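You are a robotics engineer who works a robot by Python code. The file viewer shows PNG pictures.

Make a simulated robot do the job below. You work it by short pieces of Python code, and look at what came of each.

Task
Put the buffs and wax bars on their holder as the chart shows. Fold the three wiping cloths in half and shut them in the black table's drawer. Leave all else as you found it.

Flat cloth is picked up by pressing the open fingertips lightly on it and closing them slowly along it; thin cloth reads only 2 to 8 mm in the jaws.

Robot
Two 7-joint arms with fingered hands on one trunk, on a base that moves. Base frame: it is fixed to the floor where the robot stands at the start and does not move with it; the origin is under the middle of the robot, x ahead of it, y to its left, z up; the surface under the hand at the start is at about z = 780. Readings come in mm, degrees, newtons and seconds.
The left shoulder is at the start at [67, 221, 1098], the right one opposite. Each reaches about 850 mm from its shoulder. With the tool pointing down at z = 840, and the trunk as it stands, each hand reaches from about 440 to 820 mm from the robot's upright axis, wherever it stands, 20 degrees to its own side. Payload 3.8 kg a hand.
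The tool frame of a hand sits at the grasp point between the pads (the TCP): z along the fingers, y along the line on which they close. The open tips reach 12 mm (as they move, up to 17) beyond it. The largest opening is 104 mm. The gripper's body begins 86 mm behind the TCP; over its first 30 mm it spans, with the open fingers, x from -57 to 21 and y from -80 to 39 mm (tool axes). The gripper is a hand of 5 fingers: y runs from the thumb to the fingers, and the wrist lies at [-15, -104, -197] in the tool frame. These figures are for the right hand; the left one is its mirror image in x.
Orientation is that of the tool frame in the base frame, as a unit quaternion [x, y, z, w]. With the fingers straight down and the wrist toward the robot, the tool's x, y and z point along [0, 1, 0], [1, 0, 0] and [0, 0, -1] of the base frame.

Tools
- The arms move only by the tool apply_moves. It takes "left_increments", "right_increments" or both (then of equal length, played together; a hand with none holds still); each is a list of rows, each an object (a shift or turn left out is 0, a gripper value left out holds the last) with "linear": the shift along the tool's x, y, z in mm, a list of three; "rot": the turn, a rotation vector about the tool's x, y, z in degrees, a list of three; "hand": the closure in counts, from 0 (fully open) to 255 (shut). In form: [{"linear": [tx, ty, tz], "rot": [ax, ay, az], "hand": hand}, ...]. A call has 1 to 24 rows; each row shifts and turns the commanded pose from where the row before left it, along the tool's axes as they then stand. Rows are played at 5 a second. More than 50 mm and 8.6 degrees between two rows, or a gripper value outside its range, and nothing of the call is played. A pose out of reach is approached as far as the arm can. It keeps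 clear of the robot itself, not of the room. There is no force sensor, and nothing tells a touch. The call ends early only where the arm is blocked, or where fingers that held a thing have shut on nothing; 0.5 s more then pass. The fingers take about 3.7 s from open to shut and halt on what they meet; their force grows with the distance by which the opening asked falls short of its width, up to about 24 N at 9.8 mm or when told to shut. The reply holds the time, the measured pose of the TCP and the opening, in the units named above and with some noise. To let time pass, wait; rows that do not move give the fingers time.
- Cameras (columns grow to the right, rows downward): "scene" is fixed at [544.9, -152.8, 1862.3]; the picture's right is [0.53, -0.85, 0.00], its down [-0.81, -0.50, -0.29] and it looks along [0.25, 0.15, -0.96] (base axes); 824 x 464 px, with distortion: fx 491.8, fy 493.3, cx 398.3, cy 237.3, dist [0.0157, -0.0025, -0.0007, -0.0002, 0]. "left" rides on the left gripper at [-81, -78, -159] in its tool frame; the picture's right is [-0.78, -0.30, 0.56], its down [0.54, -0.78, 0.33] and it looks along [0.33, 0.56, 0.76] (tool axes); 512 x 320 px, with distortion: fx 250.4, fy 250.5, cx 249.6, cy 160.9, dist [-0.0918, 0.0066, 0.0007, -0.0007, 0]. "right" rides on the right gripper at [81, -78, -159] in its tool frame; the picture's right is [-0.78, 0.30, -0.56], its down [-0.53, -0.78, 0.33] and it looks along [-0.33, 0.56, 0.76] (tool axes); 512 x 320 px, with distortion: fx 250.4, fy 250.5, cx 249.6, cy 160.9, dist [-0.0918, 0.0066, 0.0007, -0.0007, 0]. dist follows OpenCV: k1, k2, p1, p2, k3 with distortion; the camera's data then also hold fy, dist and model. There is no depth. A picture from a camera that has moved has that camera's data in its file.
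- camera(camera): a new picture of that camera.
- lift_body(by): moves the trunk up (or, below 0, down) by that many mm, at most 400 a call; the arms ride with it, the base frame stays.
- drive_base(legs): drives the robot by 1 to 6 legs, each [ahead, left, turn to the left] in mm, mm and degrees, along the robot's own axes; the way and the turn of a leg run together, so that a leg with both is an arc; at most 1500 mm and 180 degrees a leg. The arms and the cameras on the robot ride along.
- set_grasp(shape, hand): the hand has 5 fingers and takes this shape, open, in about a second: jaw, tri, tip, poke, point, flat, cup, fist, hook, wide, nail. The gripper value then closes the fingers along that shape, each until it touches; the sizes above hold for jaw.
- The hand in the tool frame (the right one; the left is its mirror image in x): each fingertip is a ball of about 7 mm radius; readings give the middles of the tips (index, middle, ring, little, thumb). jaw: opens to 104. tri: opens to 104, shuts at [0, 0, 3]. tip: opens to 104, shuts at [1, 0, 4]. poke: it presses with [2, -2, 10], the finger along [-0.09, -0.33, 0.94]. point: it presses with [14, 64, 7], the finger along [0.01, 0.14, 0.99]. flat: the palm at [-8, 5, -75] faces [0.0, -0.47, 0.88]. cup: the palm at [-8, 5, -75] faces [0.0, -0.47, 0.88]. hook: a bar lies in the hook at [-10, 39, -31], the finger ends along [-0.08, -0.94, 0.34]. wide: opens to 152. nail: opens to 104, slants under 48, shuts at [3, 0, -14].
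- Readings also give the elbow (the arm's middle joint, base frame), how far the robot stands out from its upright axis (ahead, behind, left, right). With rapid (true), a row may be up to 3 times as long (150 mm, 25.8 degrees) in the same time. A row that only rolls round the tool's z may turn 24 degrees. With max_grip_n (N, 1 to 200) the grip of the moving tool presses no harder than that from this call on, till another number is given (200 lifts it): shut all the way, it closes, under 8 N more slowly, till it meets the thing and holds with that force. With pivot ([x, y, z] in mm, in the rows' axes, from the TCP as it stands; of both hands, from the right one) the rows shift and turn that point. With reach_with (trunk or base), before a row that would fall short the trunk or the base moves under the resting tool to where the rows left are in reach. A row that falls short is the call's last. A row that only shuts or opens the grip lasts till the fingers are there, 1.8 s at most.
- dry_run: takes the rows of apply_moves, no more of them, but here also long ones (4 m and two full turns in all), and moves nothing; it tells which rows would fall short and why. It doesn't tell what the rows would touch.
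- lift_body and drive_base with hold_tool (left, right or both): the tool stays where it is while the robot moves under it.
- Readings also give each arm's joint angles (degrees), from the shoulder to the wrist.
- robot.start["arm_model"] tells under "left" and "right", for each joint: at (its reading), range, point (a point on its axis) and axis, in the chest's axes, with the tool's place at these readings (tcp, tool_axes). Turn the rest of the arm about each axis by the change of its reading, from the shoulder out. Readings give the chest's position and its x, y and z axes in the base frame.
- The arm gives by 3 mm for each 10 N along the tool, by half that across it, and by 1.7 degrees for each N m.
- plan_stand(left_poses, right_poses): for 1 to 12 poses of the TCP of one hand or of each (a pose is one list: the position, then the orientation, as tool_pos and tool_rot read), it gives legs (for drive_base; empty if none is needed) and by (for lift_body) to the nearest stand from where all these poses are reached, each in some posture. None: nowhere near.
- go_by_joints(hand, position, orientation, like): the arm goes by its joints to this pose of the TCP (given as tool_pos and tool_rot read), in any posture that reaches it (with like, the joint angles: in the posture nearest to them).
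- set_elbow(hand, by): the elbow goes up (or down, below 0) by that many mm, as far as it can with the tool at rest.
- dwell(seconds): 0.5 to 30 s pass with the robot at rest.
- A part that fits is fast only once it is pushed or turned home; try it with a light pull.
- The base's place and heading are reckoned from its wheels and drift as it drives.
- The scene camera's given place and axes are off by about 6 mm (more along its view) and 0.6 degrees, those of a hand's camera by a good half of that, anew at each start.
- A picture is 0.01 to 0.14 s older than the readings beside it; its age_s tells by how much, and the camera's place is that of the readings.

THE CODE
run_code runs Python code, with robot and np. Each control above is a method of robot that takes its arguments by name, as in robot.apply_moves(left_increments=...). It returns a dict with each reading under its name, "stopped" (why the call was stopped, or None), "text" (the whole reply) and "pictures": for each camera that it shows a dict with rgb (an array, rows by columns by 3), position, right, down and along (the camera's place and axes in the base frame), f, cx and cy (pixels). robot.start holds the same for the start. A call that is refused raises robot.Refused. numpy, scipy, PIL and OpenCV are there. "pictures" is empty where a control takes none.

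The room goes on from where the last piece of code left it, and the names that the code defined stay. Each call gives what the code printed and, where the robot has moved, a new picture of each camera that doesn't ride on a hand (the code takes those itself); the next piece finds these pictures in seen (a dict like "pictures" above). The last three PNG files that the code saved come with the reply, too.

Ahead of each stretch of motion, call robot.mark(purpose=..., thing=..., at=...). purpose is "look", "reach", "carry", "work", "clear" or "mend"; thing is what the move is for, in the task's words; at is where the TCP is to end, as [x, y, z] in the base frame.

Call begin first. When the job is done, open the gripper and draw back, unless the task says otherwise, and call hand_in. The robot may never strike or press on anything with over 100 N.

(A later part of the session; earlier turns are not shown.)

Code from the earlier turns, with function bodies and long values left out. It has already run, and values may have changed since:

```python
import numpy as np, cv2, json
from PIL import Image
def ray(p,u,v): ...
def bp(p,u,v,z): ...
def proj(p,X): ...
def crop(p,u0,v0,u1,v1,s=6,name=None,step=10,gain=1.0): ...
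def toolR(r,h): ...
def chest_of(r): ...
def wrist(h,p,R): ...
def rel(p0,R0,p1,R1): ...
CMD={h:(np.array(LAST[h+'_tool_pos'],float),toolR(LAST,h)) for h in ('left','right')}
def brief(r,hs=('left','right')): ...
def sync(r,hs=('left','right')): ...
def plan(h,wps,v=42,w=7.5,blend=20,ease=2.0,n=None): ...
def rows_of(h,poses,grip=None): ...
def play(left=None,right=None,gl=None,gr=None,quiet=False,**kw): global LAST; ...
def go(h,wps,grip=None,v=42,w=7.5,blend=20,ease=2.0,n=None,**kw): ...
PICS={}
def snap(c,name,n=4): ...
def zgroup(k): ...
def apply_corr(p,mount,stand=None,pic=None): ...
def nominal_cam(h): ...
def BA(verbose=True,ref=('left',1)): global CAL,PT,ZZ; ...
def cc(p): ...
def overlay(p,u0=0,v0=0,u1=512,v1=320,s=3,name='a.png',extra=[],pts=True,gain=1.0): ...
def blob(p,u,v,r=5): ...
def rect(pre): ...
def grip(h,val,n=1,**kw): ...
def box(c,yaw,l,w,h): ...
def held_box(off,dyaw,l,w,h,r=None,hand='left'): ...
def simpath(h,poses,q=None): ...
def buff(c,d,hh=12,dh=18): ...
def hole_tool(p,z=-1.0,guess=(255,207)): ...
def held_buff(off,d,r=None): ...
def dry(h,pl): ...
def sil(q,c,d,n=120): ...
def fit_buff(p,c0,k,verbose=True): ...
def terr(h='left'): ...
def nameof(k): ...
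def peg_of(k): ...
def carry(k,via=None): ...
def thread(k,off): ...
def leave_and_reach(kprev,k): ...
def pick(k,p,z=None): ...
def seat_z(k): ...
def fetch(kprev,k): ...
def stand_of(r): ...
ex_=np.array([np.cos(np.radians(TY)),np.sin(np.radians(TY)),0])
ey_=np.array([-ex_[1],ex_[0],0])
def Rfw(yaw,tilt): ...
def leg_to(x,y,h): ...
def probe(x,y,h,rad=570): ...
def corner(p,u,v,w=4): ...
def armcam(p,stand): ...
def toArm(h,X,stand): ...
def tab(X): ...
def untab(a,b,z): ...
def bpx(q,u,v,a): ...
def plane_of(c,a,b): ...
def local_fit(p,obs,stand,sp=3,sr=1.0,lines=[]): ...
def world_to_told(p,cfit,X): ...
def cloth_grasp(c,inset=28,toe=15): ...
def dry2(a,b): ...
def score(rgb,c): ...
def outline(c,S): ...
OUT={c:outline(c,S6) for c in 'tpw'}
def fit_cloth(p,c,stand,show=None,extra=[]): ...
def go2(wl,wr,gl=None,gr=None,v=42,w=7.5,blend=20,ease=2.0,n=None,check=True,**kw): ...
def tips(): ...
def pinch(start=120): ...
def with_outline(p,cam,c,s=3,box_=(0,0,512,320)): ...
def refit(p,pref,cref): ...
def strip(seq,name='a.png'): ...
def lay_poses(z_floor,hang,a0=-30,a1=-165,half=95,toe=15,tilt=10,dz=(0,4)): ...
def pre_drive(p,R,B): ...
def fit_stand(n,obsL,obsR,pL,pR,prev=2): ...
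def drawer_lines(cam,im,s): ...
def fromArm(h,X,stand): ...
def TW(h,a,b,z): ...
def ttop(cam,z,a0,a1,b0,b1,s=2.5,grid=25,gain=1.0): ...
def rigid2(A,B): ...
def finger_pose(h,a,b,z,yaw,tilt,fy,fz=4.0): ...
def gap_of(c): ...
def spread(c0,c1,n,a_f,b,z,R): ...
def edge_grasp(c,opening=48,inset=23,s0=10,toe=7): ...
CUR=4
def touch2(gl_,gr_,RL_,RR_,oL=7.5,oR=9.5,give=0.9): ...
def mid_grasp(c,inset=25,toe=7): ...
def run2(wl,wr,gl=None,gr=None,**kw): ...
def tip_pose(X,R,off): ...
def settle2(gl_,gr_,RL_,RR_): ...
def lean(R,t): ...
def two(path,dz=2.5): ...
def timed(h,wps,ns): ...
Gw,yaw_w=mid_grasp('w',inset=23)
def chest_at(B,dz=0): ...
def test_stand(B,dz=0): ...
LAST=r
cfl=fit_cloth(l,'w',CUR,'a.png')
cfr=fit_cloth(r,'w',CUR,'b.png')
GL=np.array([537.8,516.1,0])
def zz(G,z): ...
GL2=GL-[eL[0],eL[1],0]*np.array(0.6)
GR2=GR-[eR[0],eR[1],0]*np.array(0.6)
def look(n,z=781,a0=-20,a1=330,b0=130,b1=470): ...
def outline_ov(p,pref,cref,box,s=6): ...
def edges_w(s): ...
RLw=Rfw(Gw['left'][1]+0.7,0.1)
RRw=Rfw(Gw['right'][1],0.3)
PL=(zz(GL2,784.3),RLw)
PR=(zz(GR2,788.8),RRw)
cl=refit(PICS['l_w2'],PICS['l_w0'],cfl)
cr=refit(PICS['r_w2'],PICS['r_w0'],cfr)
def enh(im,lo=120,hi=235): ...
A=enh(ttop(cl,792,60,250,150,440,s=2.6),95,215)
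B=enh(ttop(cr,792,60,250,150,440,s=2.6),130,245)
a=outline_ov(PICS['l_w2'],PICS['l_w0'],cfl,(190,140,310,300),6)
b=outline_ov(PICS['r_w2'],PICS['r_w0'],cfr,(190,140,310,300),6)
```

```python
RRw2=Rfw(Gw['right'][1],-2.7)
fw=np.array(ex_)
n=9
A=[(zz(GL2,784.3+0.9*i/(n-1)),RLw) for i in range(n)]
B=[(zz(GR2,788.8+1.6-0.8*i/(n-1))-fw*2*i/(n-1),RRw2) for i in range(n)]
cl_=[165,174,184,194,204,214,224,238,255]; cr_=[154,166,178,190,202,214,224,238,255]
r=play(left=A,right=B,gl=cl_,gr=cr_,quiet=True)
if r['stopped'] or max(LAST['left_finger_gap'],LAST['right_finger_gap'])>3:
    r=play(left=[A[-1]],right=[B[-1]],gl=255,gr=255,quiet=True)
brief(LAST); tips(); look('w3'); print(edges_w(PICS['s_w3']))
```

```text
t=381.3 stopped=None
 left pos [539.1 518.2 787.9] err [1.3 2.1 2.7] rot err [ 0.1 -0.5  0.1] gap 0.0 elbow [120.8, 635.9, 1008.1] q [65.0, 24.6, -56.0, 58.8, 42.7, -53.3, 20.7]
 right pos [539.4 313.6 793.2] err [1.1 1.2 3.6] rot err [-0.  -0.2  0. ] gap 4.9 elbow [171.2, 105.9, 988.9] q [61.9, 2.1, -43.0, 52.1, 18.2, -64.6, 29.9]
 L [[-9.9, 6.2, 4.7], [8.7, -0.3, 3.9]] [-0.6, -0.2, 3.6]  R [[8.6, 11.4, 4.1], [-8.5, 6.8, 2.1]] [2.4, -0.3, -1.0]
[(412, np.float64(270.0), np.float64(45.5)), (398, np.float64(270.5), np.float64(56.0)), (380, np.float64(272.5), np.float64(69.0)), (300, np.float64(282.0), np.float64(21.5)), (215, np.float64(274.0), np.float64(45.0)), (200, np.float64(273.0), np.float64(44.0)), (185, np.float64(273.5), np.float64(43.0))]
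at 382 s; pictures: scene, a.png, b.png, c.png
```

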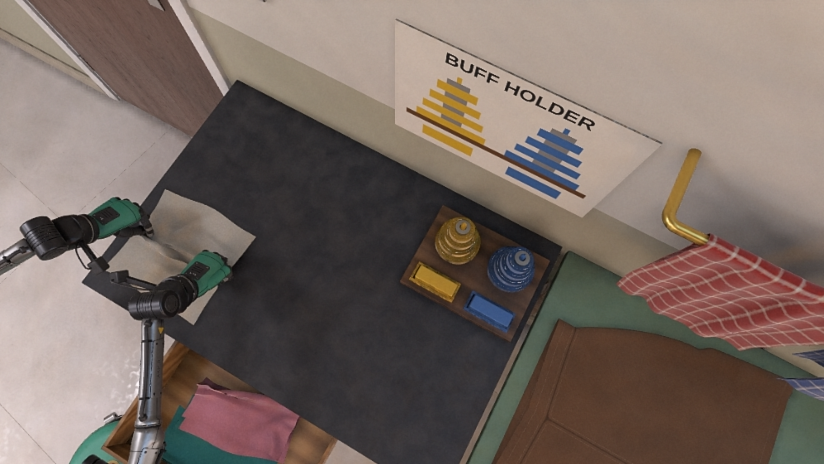

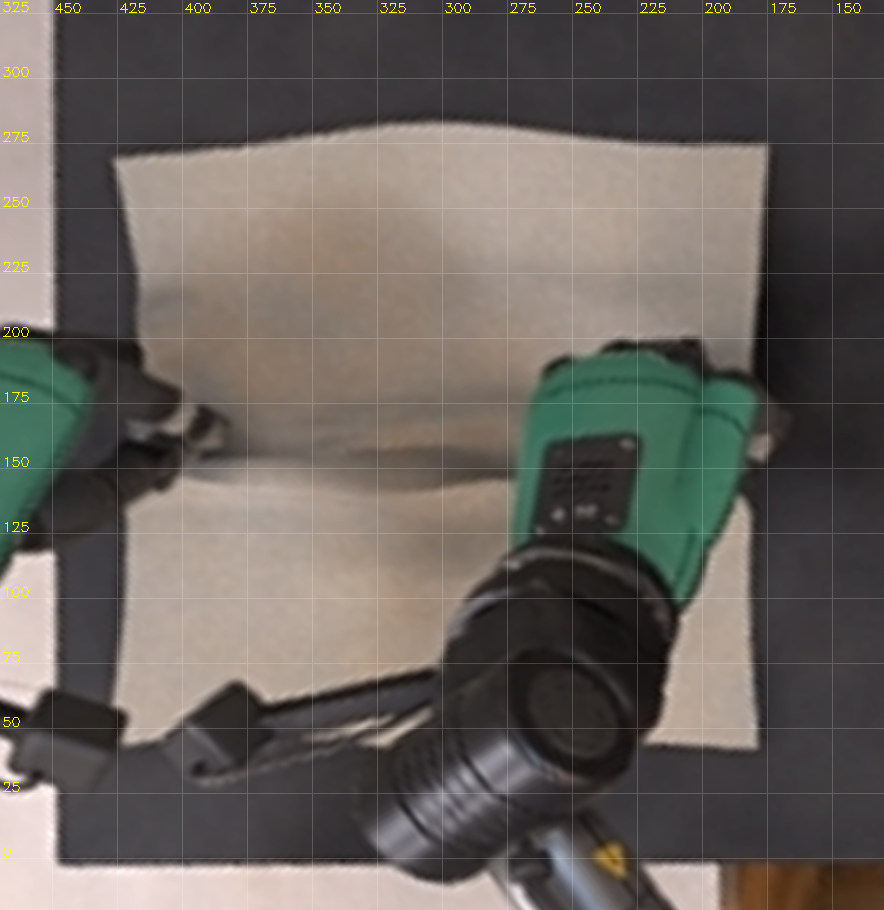

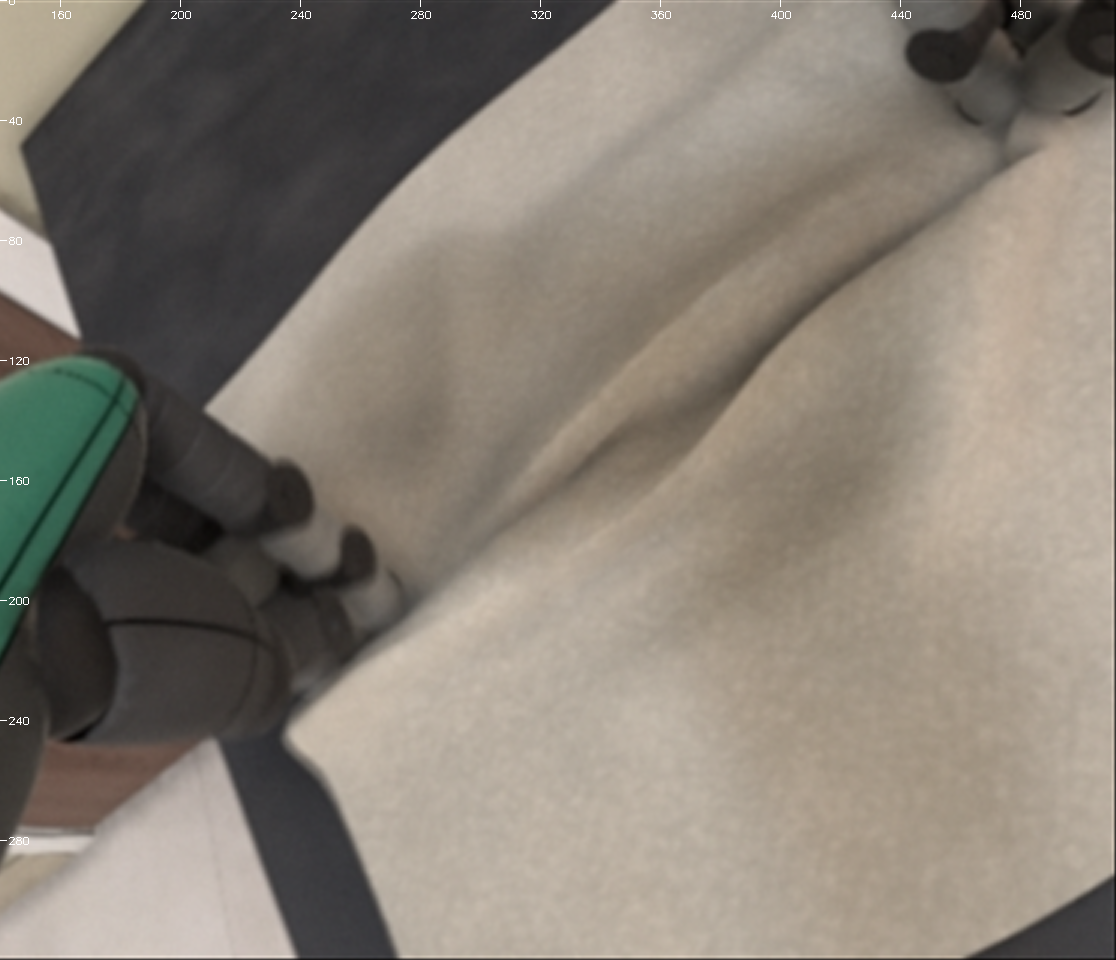

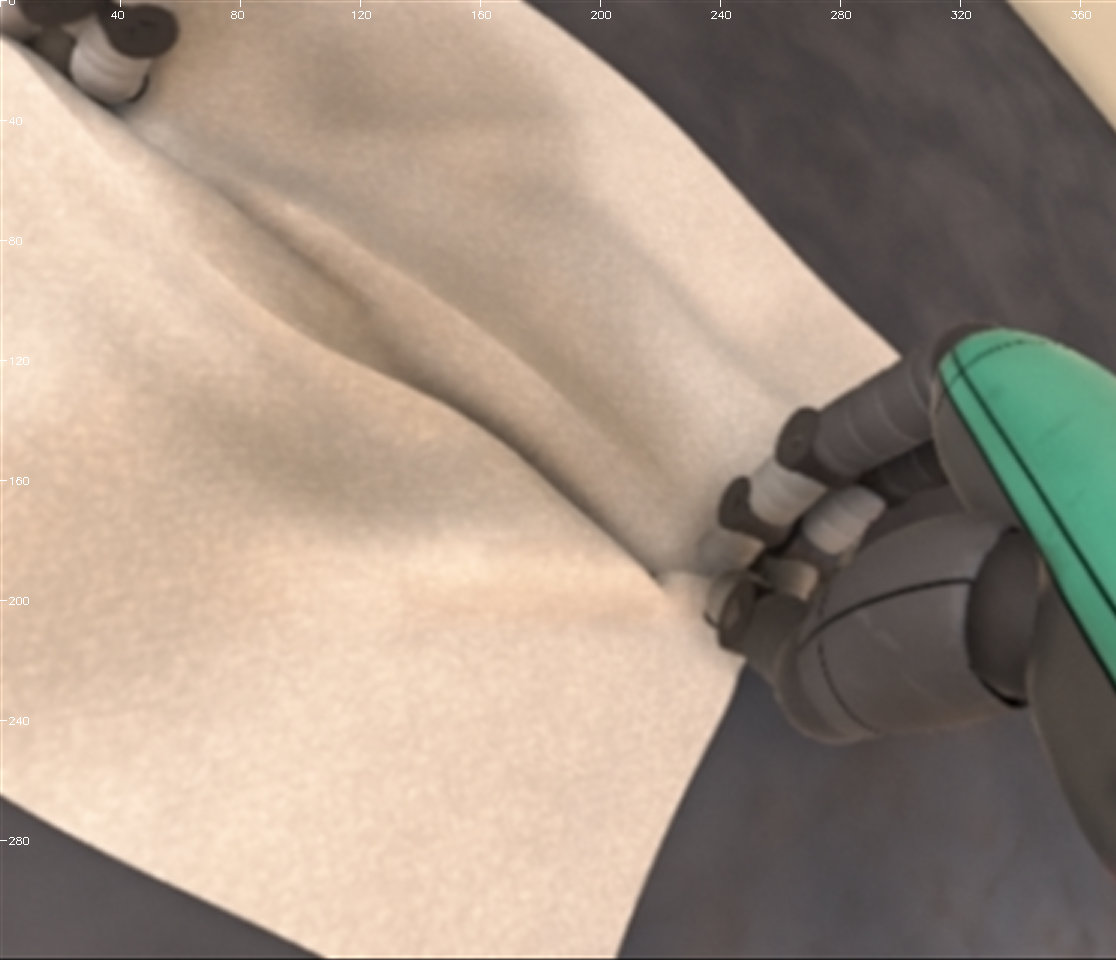

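```python
robot.mark(purpose='carry',thing='white wiping cloth',at=[float(v) for v in zz(GL2,812)])
r=run2([(zz(GL2,811),RLw)],[(zz(GR2,816)-fw*2,RRw)],gl=255,gr=255,v=10,ease=2); tips(); look('w4'); print(edges_w(PICS['s_w4']))
```

```text
STOPPED clock: 382.8
left_tool_pos: [538.4, 515.9, 787.0]
left_tool_rot: [0.735, 0.678, 0.0, 0.001]
left_finger_gap: 0.0
left_shape: tri
left_fingertips: [[-9.3, 1.7, 3.5], [10.2, -7.3, -0.9], [25.1, -4.9, -65.3], [36.9, -6.2, -69.9], [0.4, 7.9, 0.0]]
left_joint angles: [65.0, 24.5, -56.0, 58.8, 42.9, -53.6, 20.7]
left_elbow: [120.9, 635.0, 1007.0]
right_tool_pos: [539.3, 313.2, 793.5]
right_tool_rot: [0.651, 0.759, -0.018, -0.015]
right_finger_gap: 3.4
right_shape: tri
right_fingertips: [[9.9, 11.5, 4.5], [-7.4, 6.2, 2.0], [-25.4, -4.3, -65.7], [-37.9, -6.6, -70.7], [3.6, -0.2, 0.1]]
right_joint angles: [62.0, 2.1, -43.0, 52.2, 18.3, -65.0, 29.8]
right_elbow: [170.9, 106.2, 990.0]
left joints allow a turn about the tool's z of: [40.0, -70.0]
right joints allow a turn about the tool's z of: [40.0, -50.0]
trunk travel left (down, up): [-223.0, 233.0]
robot x, y, heading: [-147.3, 293.4, 4.4]
stands out: [740.0, 370.0, 400.0, 360.0]
chest position: [-133.1, 294.7, 1150.3]
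chest axes: [[0.9867, 0.0764, -0.1432], [-0.0772, 0.997, 0.0], [0.1427, 0.011, 0.9897]]
stopped in row 1 (left hand): the held thing left the tool; the commanded pose is now the measured one
t=382.8 stopped=stopped in row 1 (left hand): the held thing left the tool; the commanded pose is now the measured one
 left pos [538.4 515.9 787. ] err [  0.6  -0.2 -24. ] rot err [-0.1  0.  -0.1] gap 0.0 elbow [120.9, 635.0, 1007.0] q [65.0, 24.5, -56.0, 58.8, 42.9, -53.6, 20.7]
 right pos [539.3 313.2 793.5] err [  1.    0.8 -22.5] rot err [-0.5  2.9  0. ] gap 3.4 elbow [170.9, 106.2, 990.0] q [62.0, 2.1, -43.0, 52.2, 18.3, -65.0, 29.8]
t=385.1 stopped=None
 left pos [537.9 514.  810.4] err [ 0.1 -2.1 -0.6] rot err [-0.1  0.  -0.1] gap 0.0 elbow [122.0, 640.2, 1013.1] q [66.1, 25.5, -55.2, 61.9, 43.2, -56.8, 21.4]
 right pos [538.6 312.2 815.4] err [ 0.3 -0.2 -0.6] rot err [0.  0.2 0. ] gap 2.0 elbow [168.0, 93.9, 983.0] q [60.6, 4.4, -42.7, 59.3, 16.9, -67.0, 31.5]
 L [[-11.4, 1.4, 3.6], [10.6, -6.3, -1.9]] [-0.5, 4.8, -1.7]  R [[9.3, 10.3, 5.4], [-11.7, 0.4, -0.1]] [2.7, 3.4, -0.6]
[(412, np.float64(268.0), np.float64(44.0)), (398, np.float64(268.5), np.float64(53.5)), (380, np.float64(268.0), np.float64(49.0)), (300, np.float64(272.5), np.float64(12.5)), (215, np.float64(259.5), np.float64(49.0)), (200, np.float64(258.0), np.float64(48.0)), (185, np.float64(257.0), np.float64(47.0))]
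at 385 s; pictures: scene, a.png, b.png, c.png
```

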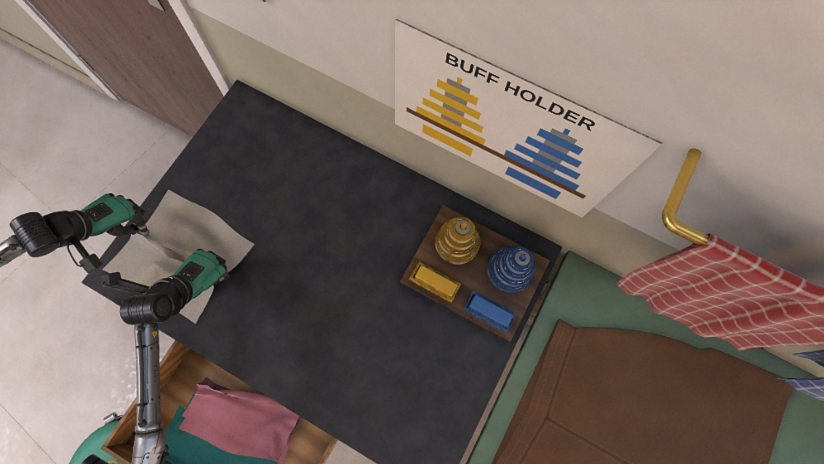

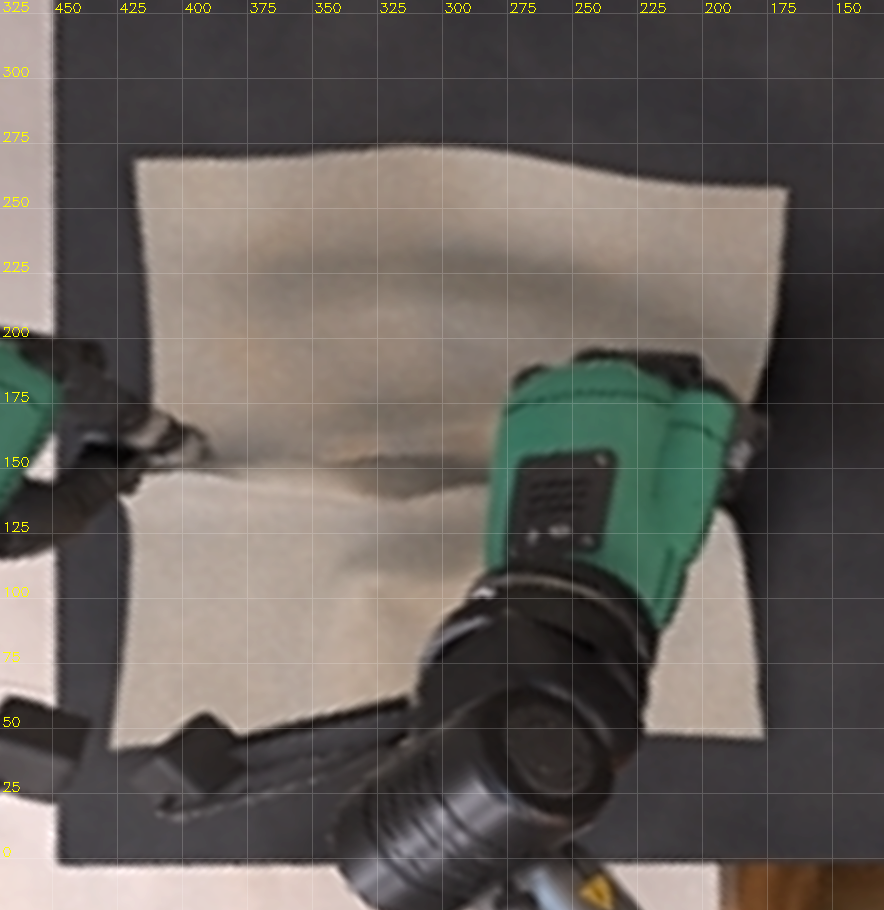

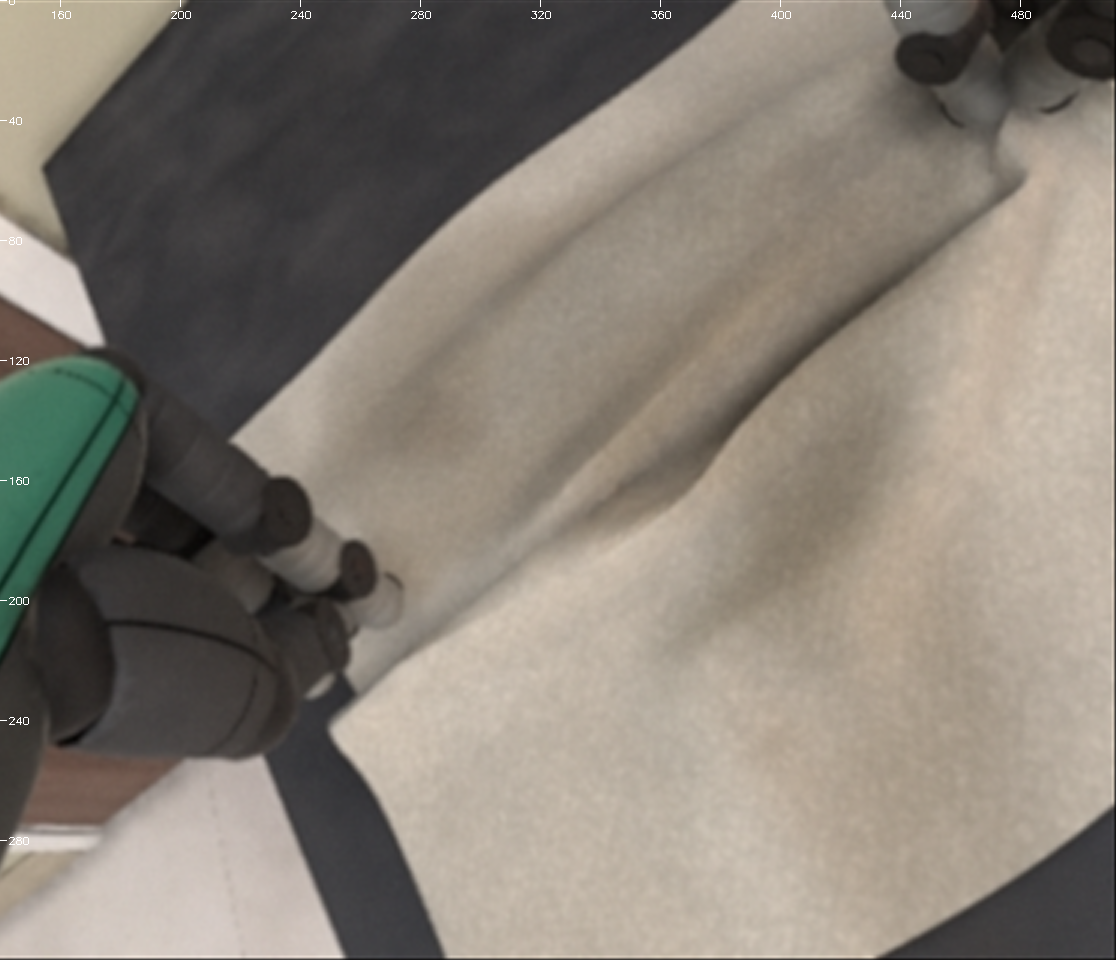

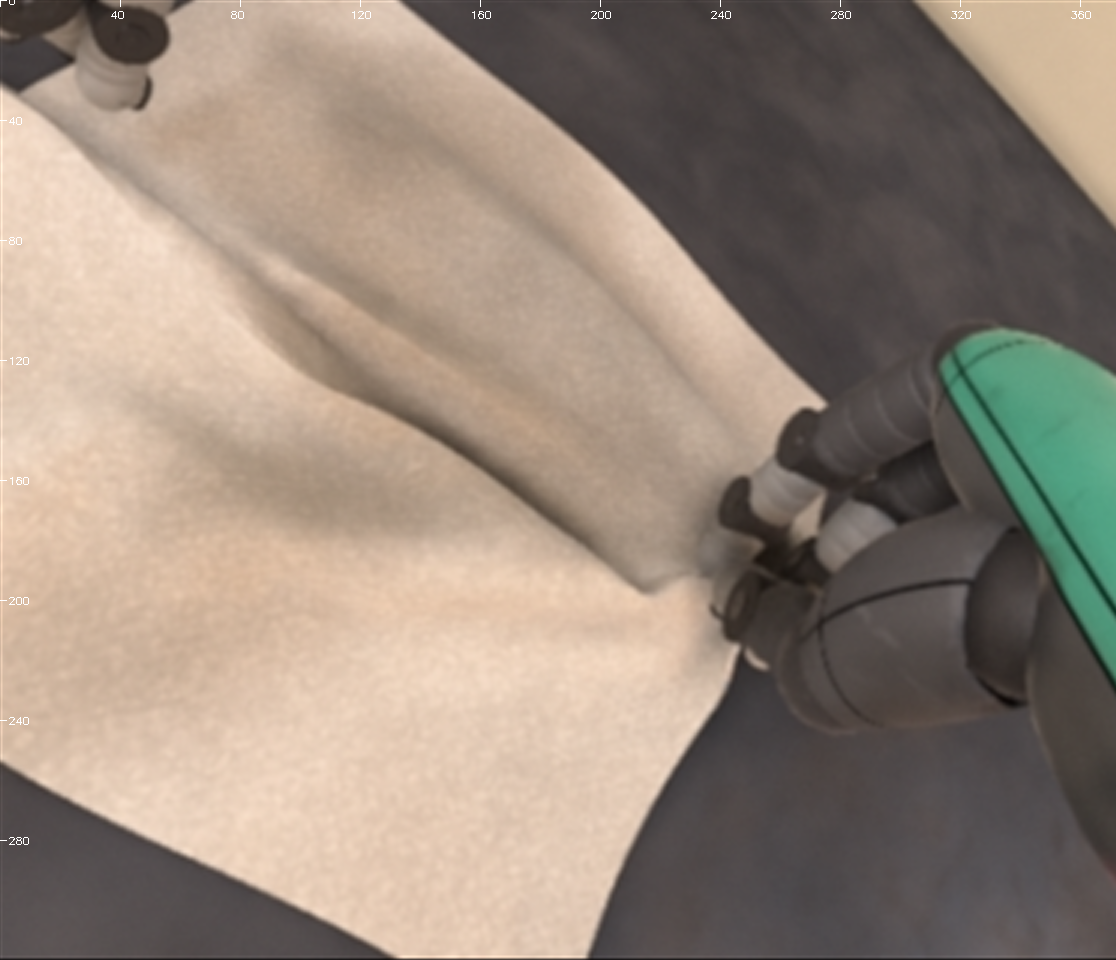

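```python
cl=refit(PICS['l_w4'],PICS['l_w0'],cfl); cr=refit(PICS['r_w4'],PICS['r_w0'],cfr)
def onb(cam,u,v,b):
    o,d=ray(cam,u,v); t=(b-tab(o)[1])/(d@np.array(ey_)); return np.round(tab(o+t*d),1)
crop(PICS['l_w4'],225,190,345,320,8,'a.png',step=10); crop(PICS['r_w4'],0,0,130,130,8,'b.png',step=10)
for uv,b in [((288,319),422),((275,285),421.5),((265,263),421),((256,252),420),((250,242),419),((258,231),415),((254,225),414)]: print(uv,onb(cl,*uv,b),np.round(tab(bp(cl,*uv,781)),1))
Image.fromarray(enh(ttop(cc(PICS['s_w4']),790,20,300,150,450,s=3.5),40,220)).save('c.png')
```

```text
(288, 319) [ 86.1 422.  781.3] [ 86.1 422.2 781. ]
(275, 285) [112.1 421.5 777.4] [111.4 419.7 781. ]
(265, 263) [131.1 421.  777.6] [130.1 419.3 781. ]
(256, 252) [140.3 420.  785.8] [142.1 422.5 781. ]
(250, 242) [148.8 419.  789.9] [152.6 423.7 781. ]
(258, 231) [159.  415.  774.8] [156.3 412.1 781. ]
(254, 225) [164.1 414.  778.9] [163.1 413.  781. ]
at 385 s; pictures: a.png, b.png, c.png
```

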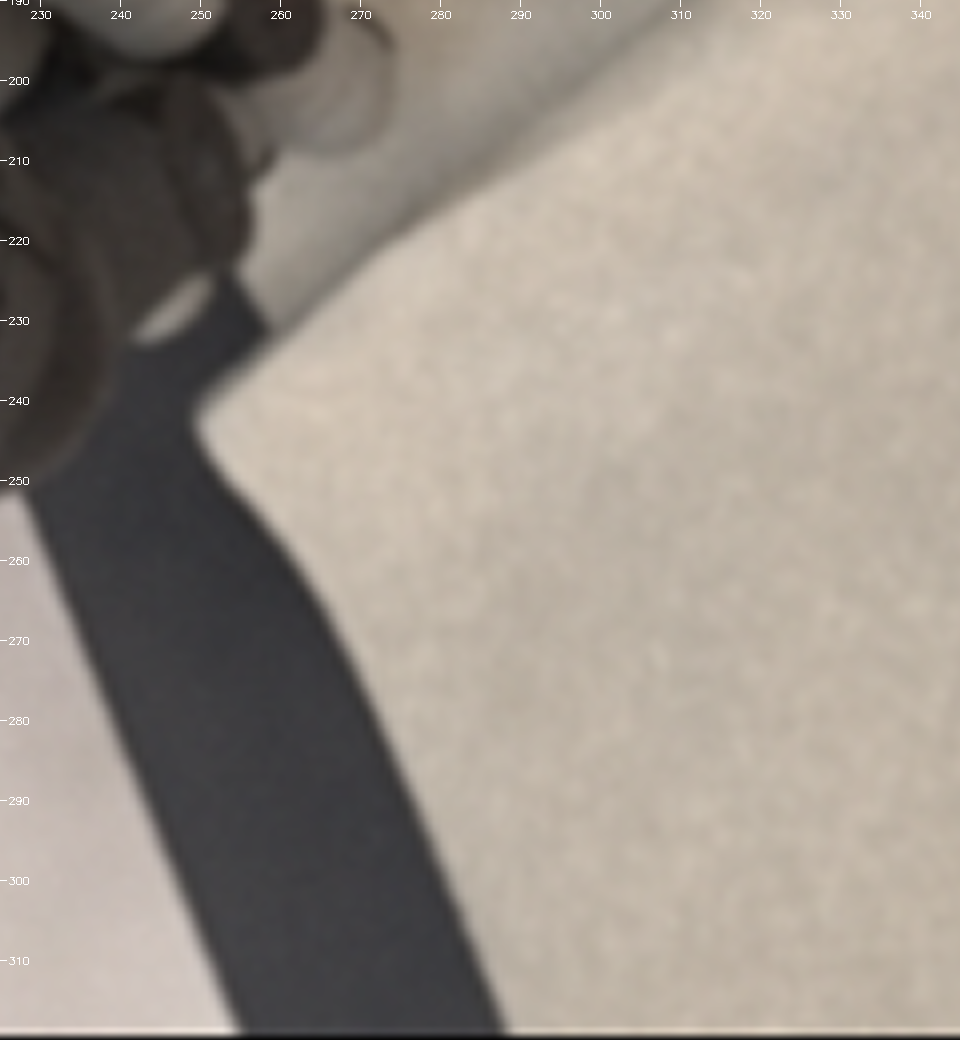

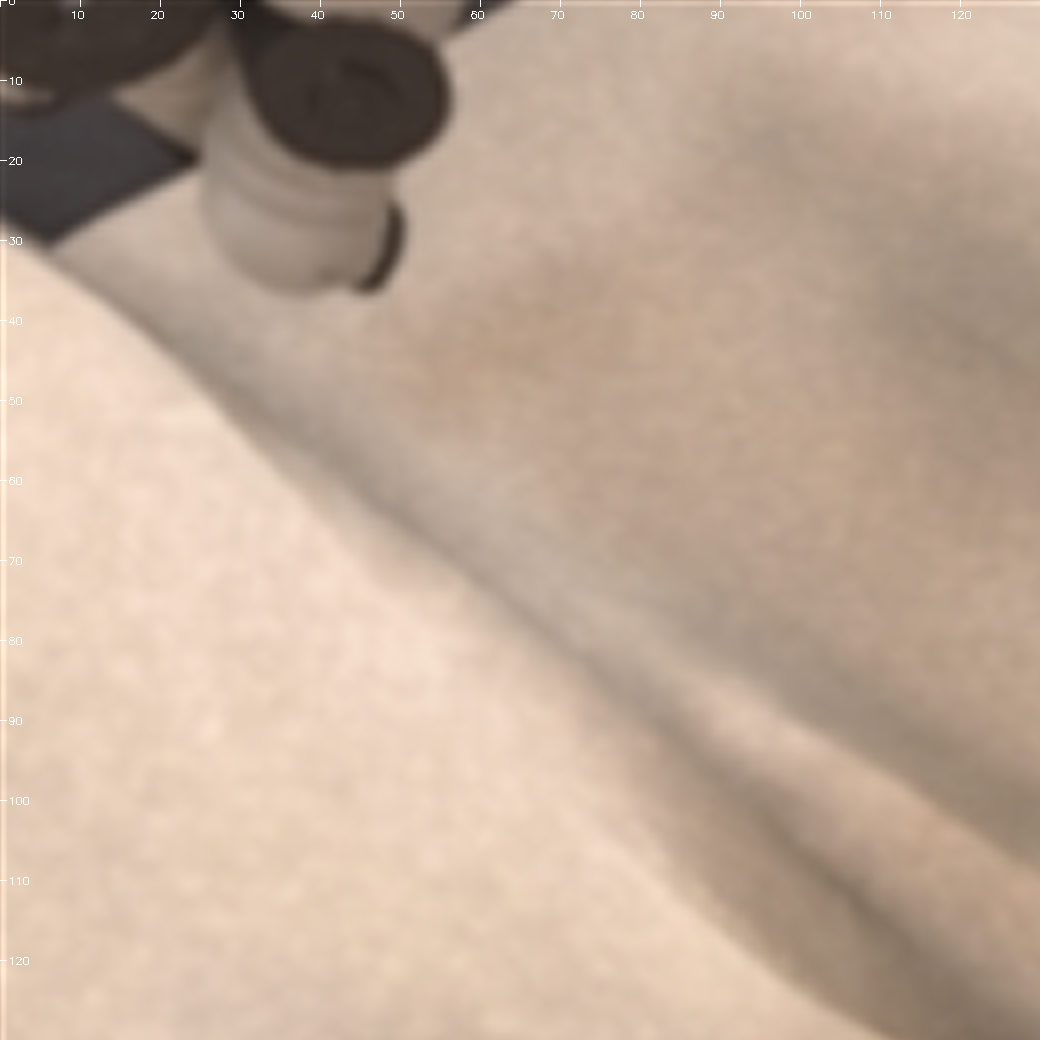

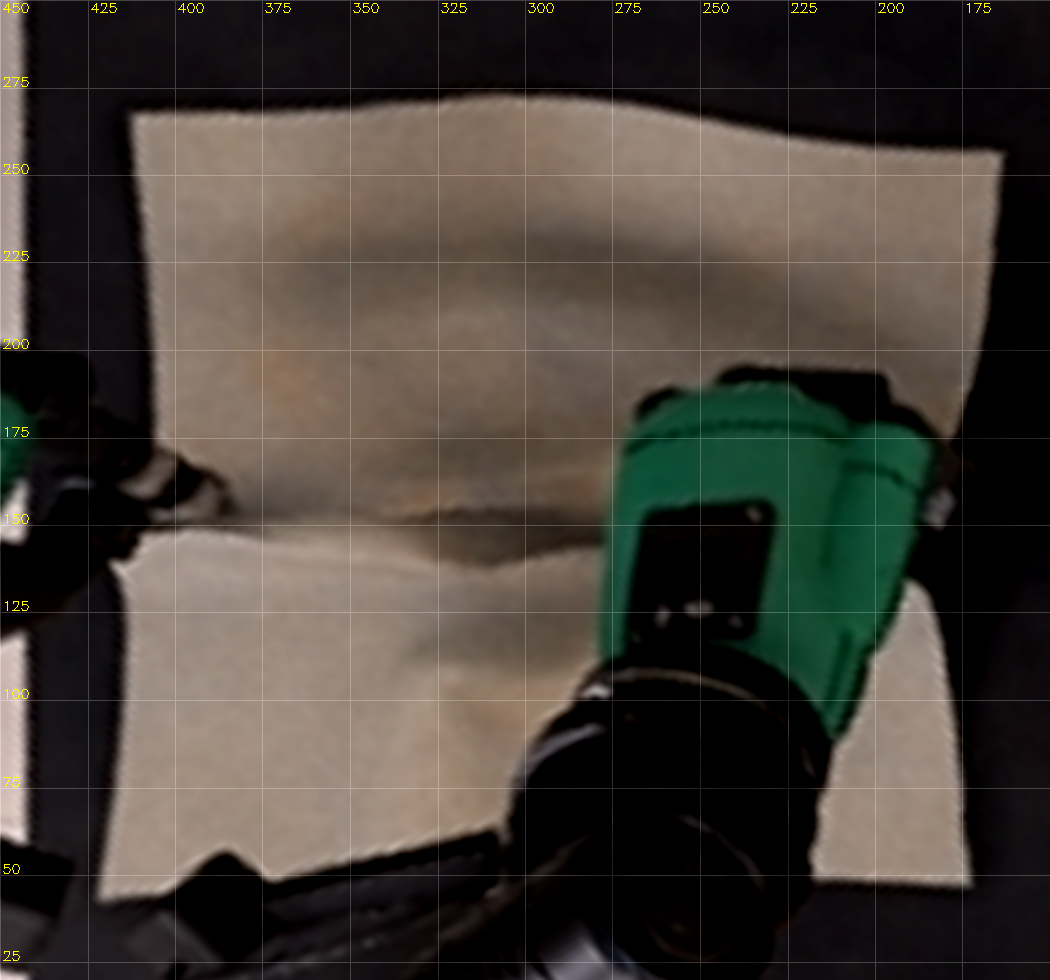

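```python
robot.mark(purpose='mend',thing='white wiping cloth',at=[float(v) for v in zz(GL2,788)-fw*18])
RL3=Rfw(Gw['left'][1]+0.7,-3.0)
def GLa(a,z,db=0): return zz(GL,z)+fw*(a-159.9)+np.array(ey_)*db
A=timed('left',[(GLa(157,817),RL3),(GLa(152,812),RL3),(GLa(151,793),RL3)],[2,4,3])
r=play(left=A,gl=[215,190,165,145,138,138,138,138,138],quiet=True)
if r['stopped']: r=go('left',[(GLa(151,812),RL3),(GLa(151,793),RL3)],grip=138,v=8,quiet=True)
e0=terr('left'); print('base',e0.round(2),LAST['left_finger_gap']); tips()
zc=787.2+1.6-e0[2]-1.8
r=play(left=[(GLa(151,(zc+793)/2),RL3),(GLa(151,zc),RL3)],gl=138); print('give',terr('left')[2]-e0[2])
look('w5'); print(edges_w(PICS['s_w5']))
```

```text
base [ 0.5 -1.  -1.1] 48.0
 L [[-7.9, 31.5, 3.6], [9.0, 30.4, 3.4]] [1.5, -31.6, 2.1]  R [[9.3, 10.3, 5.4], [-11.7, 0.4, -0.1]] [2.7, 3.4, -0.6]
t=387.9 stopped=None
 left pos [529.8 514.  789. ] err [ 0.9 -1.6  0.9] rot err [-0.1 -0.2 -0.1] gap 48.0 elbow [122.3, 634.0, 1009.0] q [65.3, 24.2, -55.4, 59.3, 43.7, -57.4, 20.2]
give 1.9999999999998863
[(412, np.float64(268.0), np.float64(44.0)), (398, np.float64(268.0), np.float64(53.5)), (380, np.float64(268.0), np.float64(49.0)), (300, np.float64(273.0), np.float64(12.5)), (215, np.float64(259.5), np.float64(49.0)), (200, np.float64(257.5), np.float64(48.0)), (185, np.float64(257.0), np.float64(47.0))]
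at 388 s; pictures: scene, a.png, b.png, c.png
```

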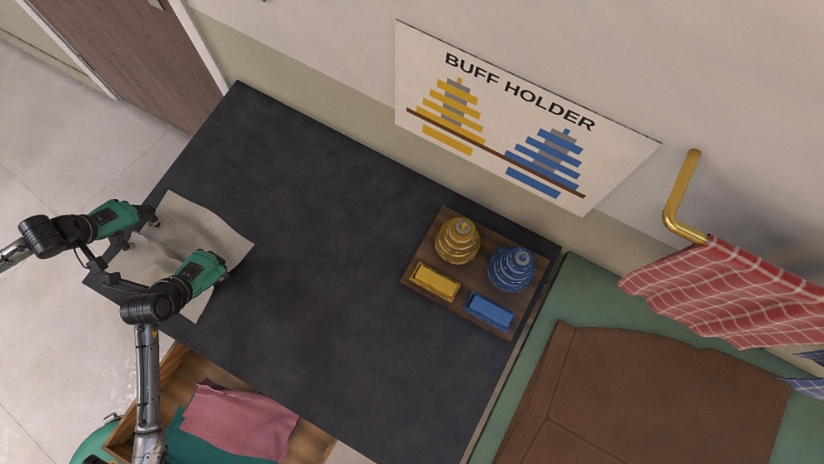

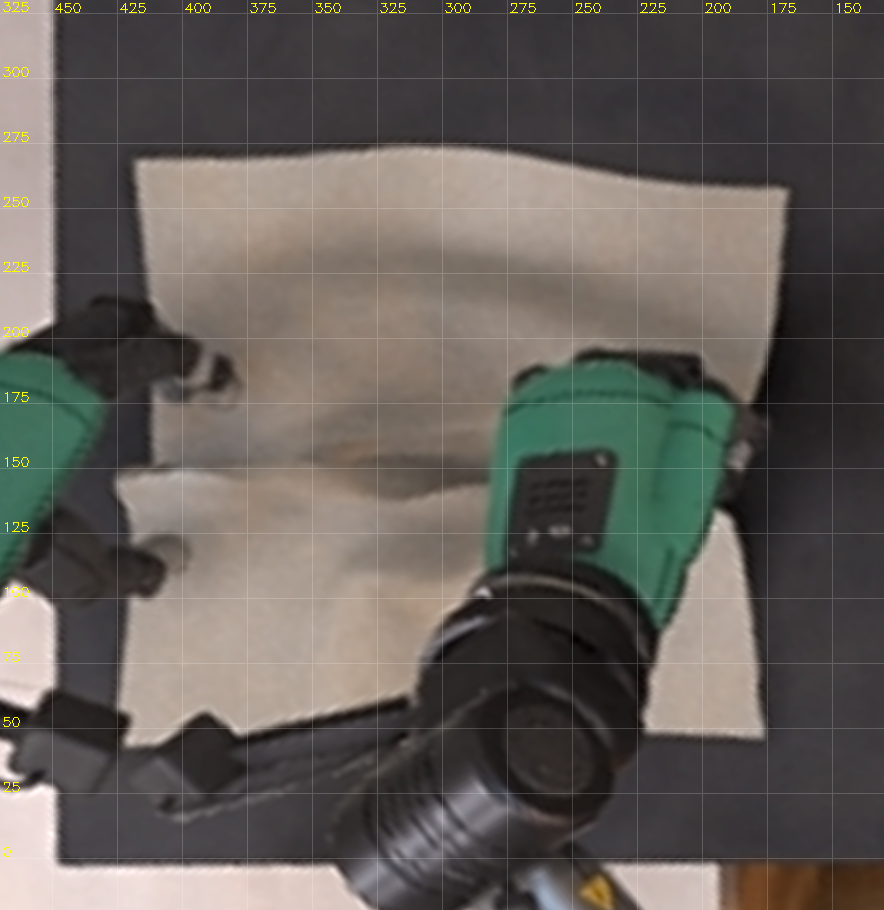

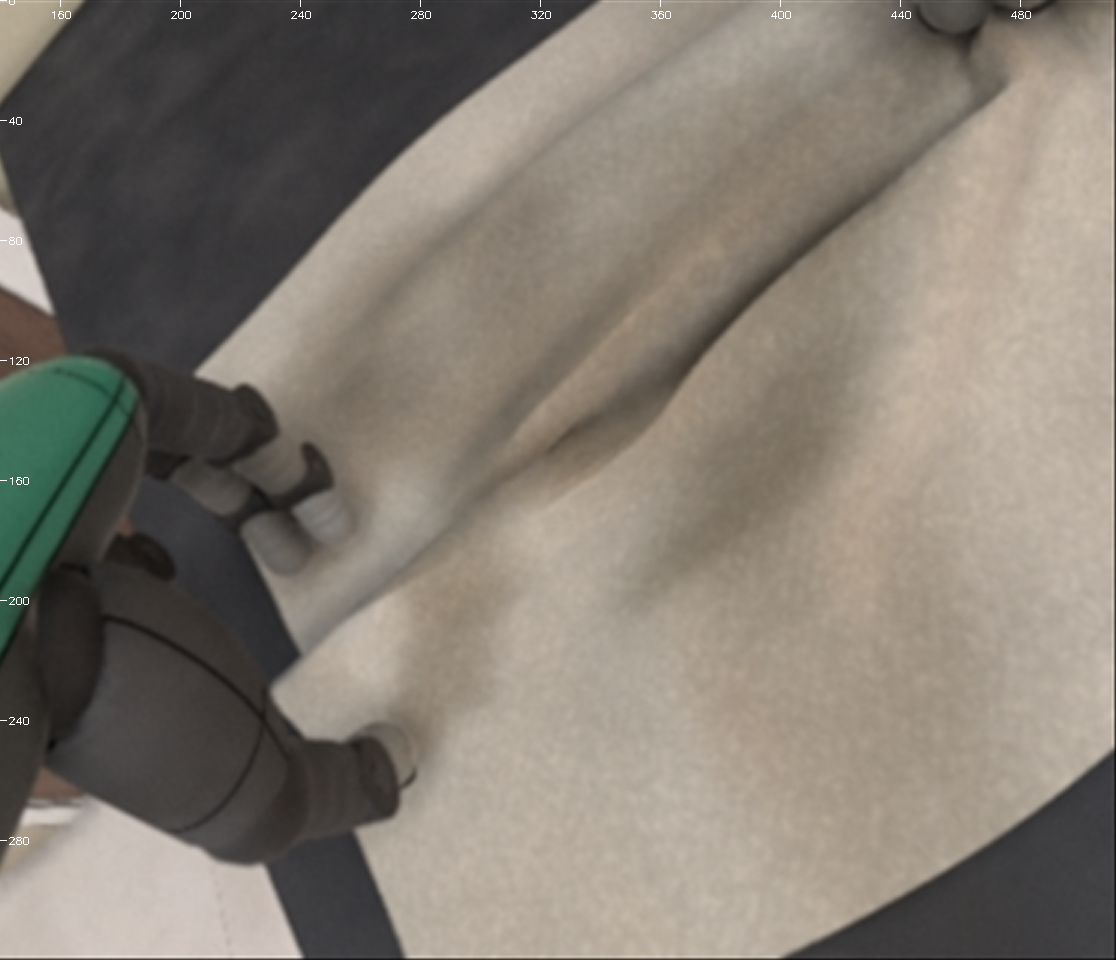

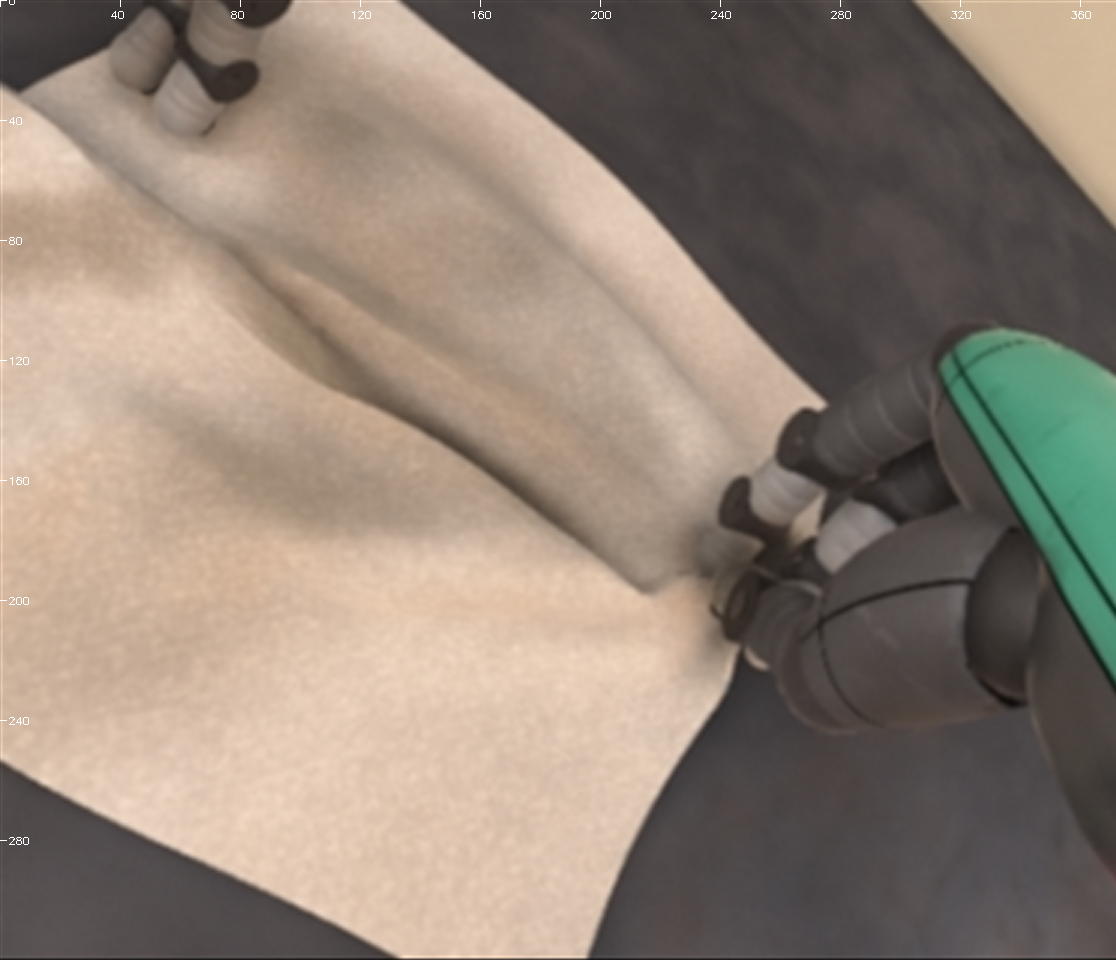

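```python
robot.mark(purpose='work',thing='white wiping cloth',at=[float(v) for v in GLa(141,788)])
n=10; cs=[150,162,174,186,198,208,218,228,240,255]
aa=np.interp(np.arange(n),[0,5,9],[149,141,141]); zs=np.interp(np.arange(n),[0,6,9],[zc,zc-0.8,zc+0.2])
A=[(GLa(a,z),RL3) for a,z in zip(aa,zs)]
r=play(left=A,gl=cs,quiet=True)
if r['stopped'] or LAST['left_finger_gap']>9: r=play(left=[A[-1]],gl=255,quiet=True)
print(LAST['left_finger_gap']); tips(); snap('left','l_w6'); snap('scene','s_w6'); print(edges_w(PICS['s_w6']))
r=go('left',[(GLa(146,809),RLw)],grip=255,v=10,quiet=True)
if r['stopped']: r=go('left',[(GLa(146,809),RLw)],grip=255,v=10,quiet=True)
brief(LAST); tips(); look('w7'); print(edges_w(PICS['s_w7']))
```

```text
8.0
 L [[-9.3, 11.6, 4.5], [7.5, 9.1, 2.8]] [-2.8, -3.9, 0.1]  R [[9.3, 10.3, 5.4], [-11.7, 0.4, -0.1]] [2.7, 3.4, -0.6]
[(412, np.float64(240.5), np.float64(57.5)), (398, np.float64(242.5), np.float64(58.0)), (380, np.float64(246.5), np.float64(58.0)), (300, np.float64(260.0), np.float64(12.5)), (215, np.float64(253.5), np.float64(49.5)), (200, np.float64(254.0), np.float64(48.5)), (185, np.float64(254.5), np.float64(47.0))]
t=392.7 stopped=None
 left pos [524.2 513.8 808.5] err [ 0.3 -1.5 -0.5] rot err [-0.3 -0.  -0.1] gap 4.6 elbow [110.9, 651.0, 1006.2] q [63.6, 27.9, -54.3, 67.2, 41.8, -58.0, 23.5]
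 right pos [538.6 312.2 815.5] err [ 0.3 -0.2 -0.5] rot err [0.  0.2 0. ] gap 2.0 elbow [167.9, 93.9, 983.1] q [60.6, 4.4, -42.7, 59.3, 16.9, -67.0, 31.5]
 L [[-9.3, 11.6, 4.5], [10.9, 2.9, 1.8]] [-2.6, -2.4, 0.2]  R [[9.3, 10.3, 5.4], [-11.7, 0.4, -0.1]] [2.7, 3.4, -0.6]
[(412, np.float64(241.5), np.float64(71.5)), (398, np.float64(242.5), np.float64(70.0)), (380, np.float64(246.0), np.float64(68.5)), (300, np.float64(260.0), np.float64(12.5)), (215, np.float64(253.5), np.float64(50.5)), (200, np.float64(254.0), np.float64(48.5)), (185, np.float64(254.5), np.float64(47.0))]
at 393 s; pictures: scene, a.png, b.png, c.png
```

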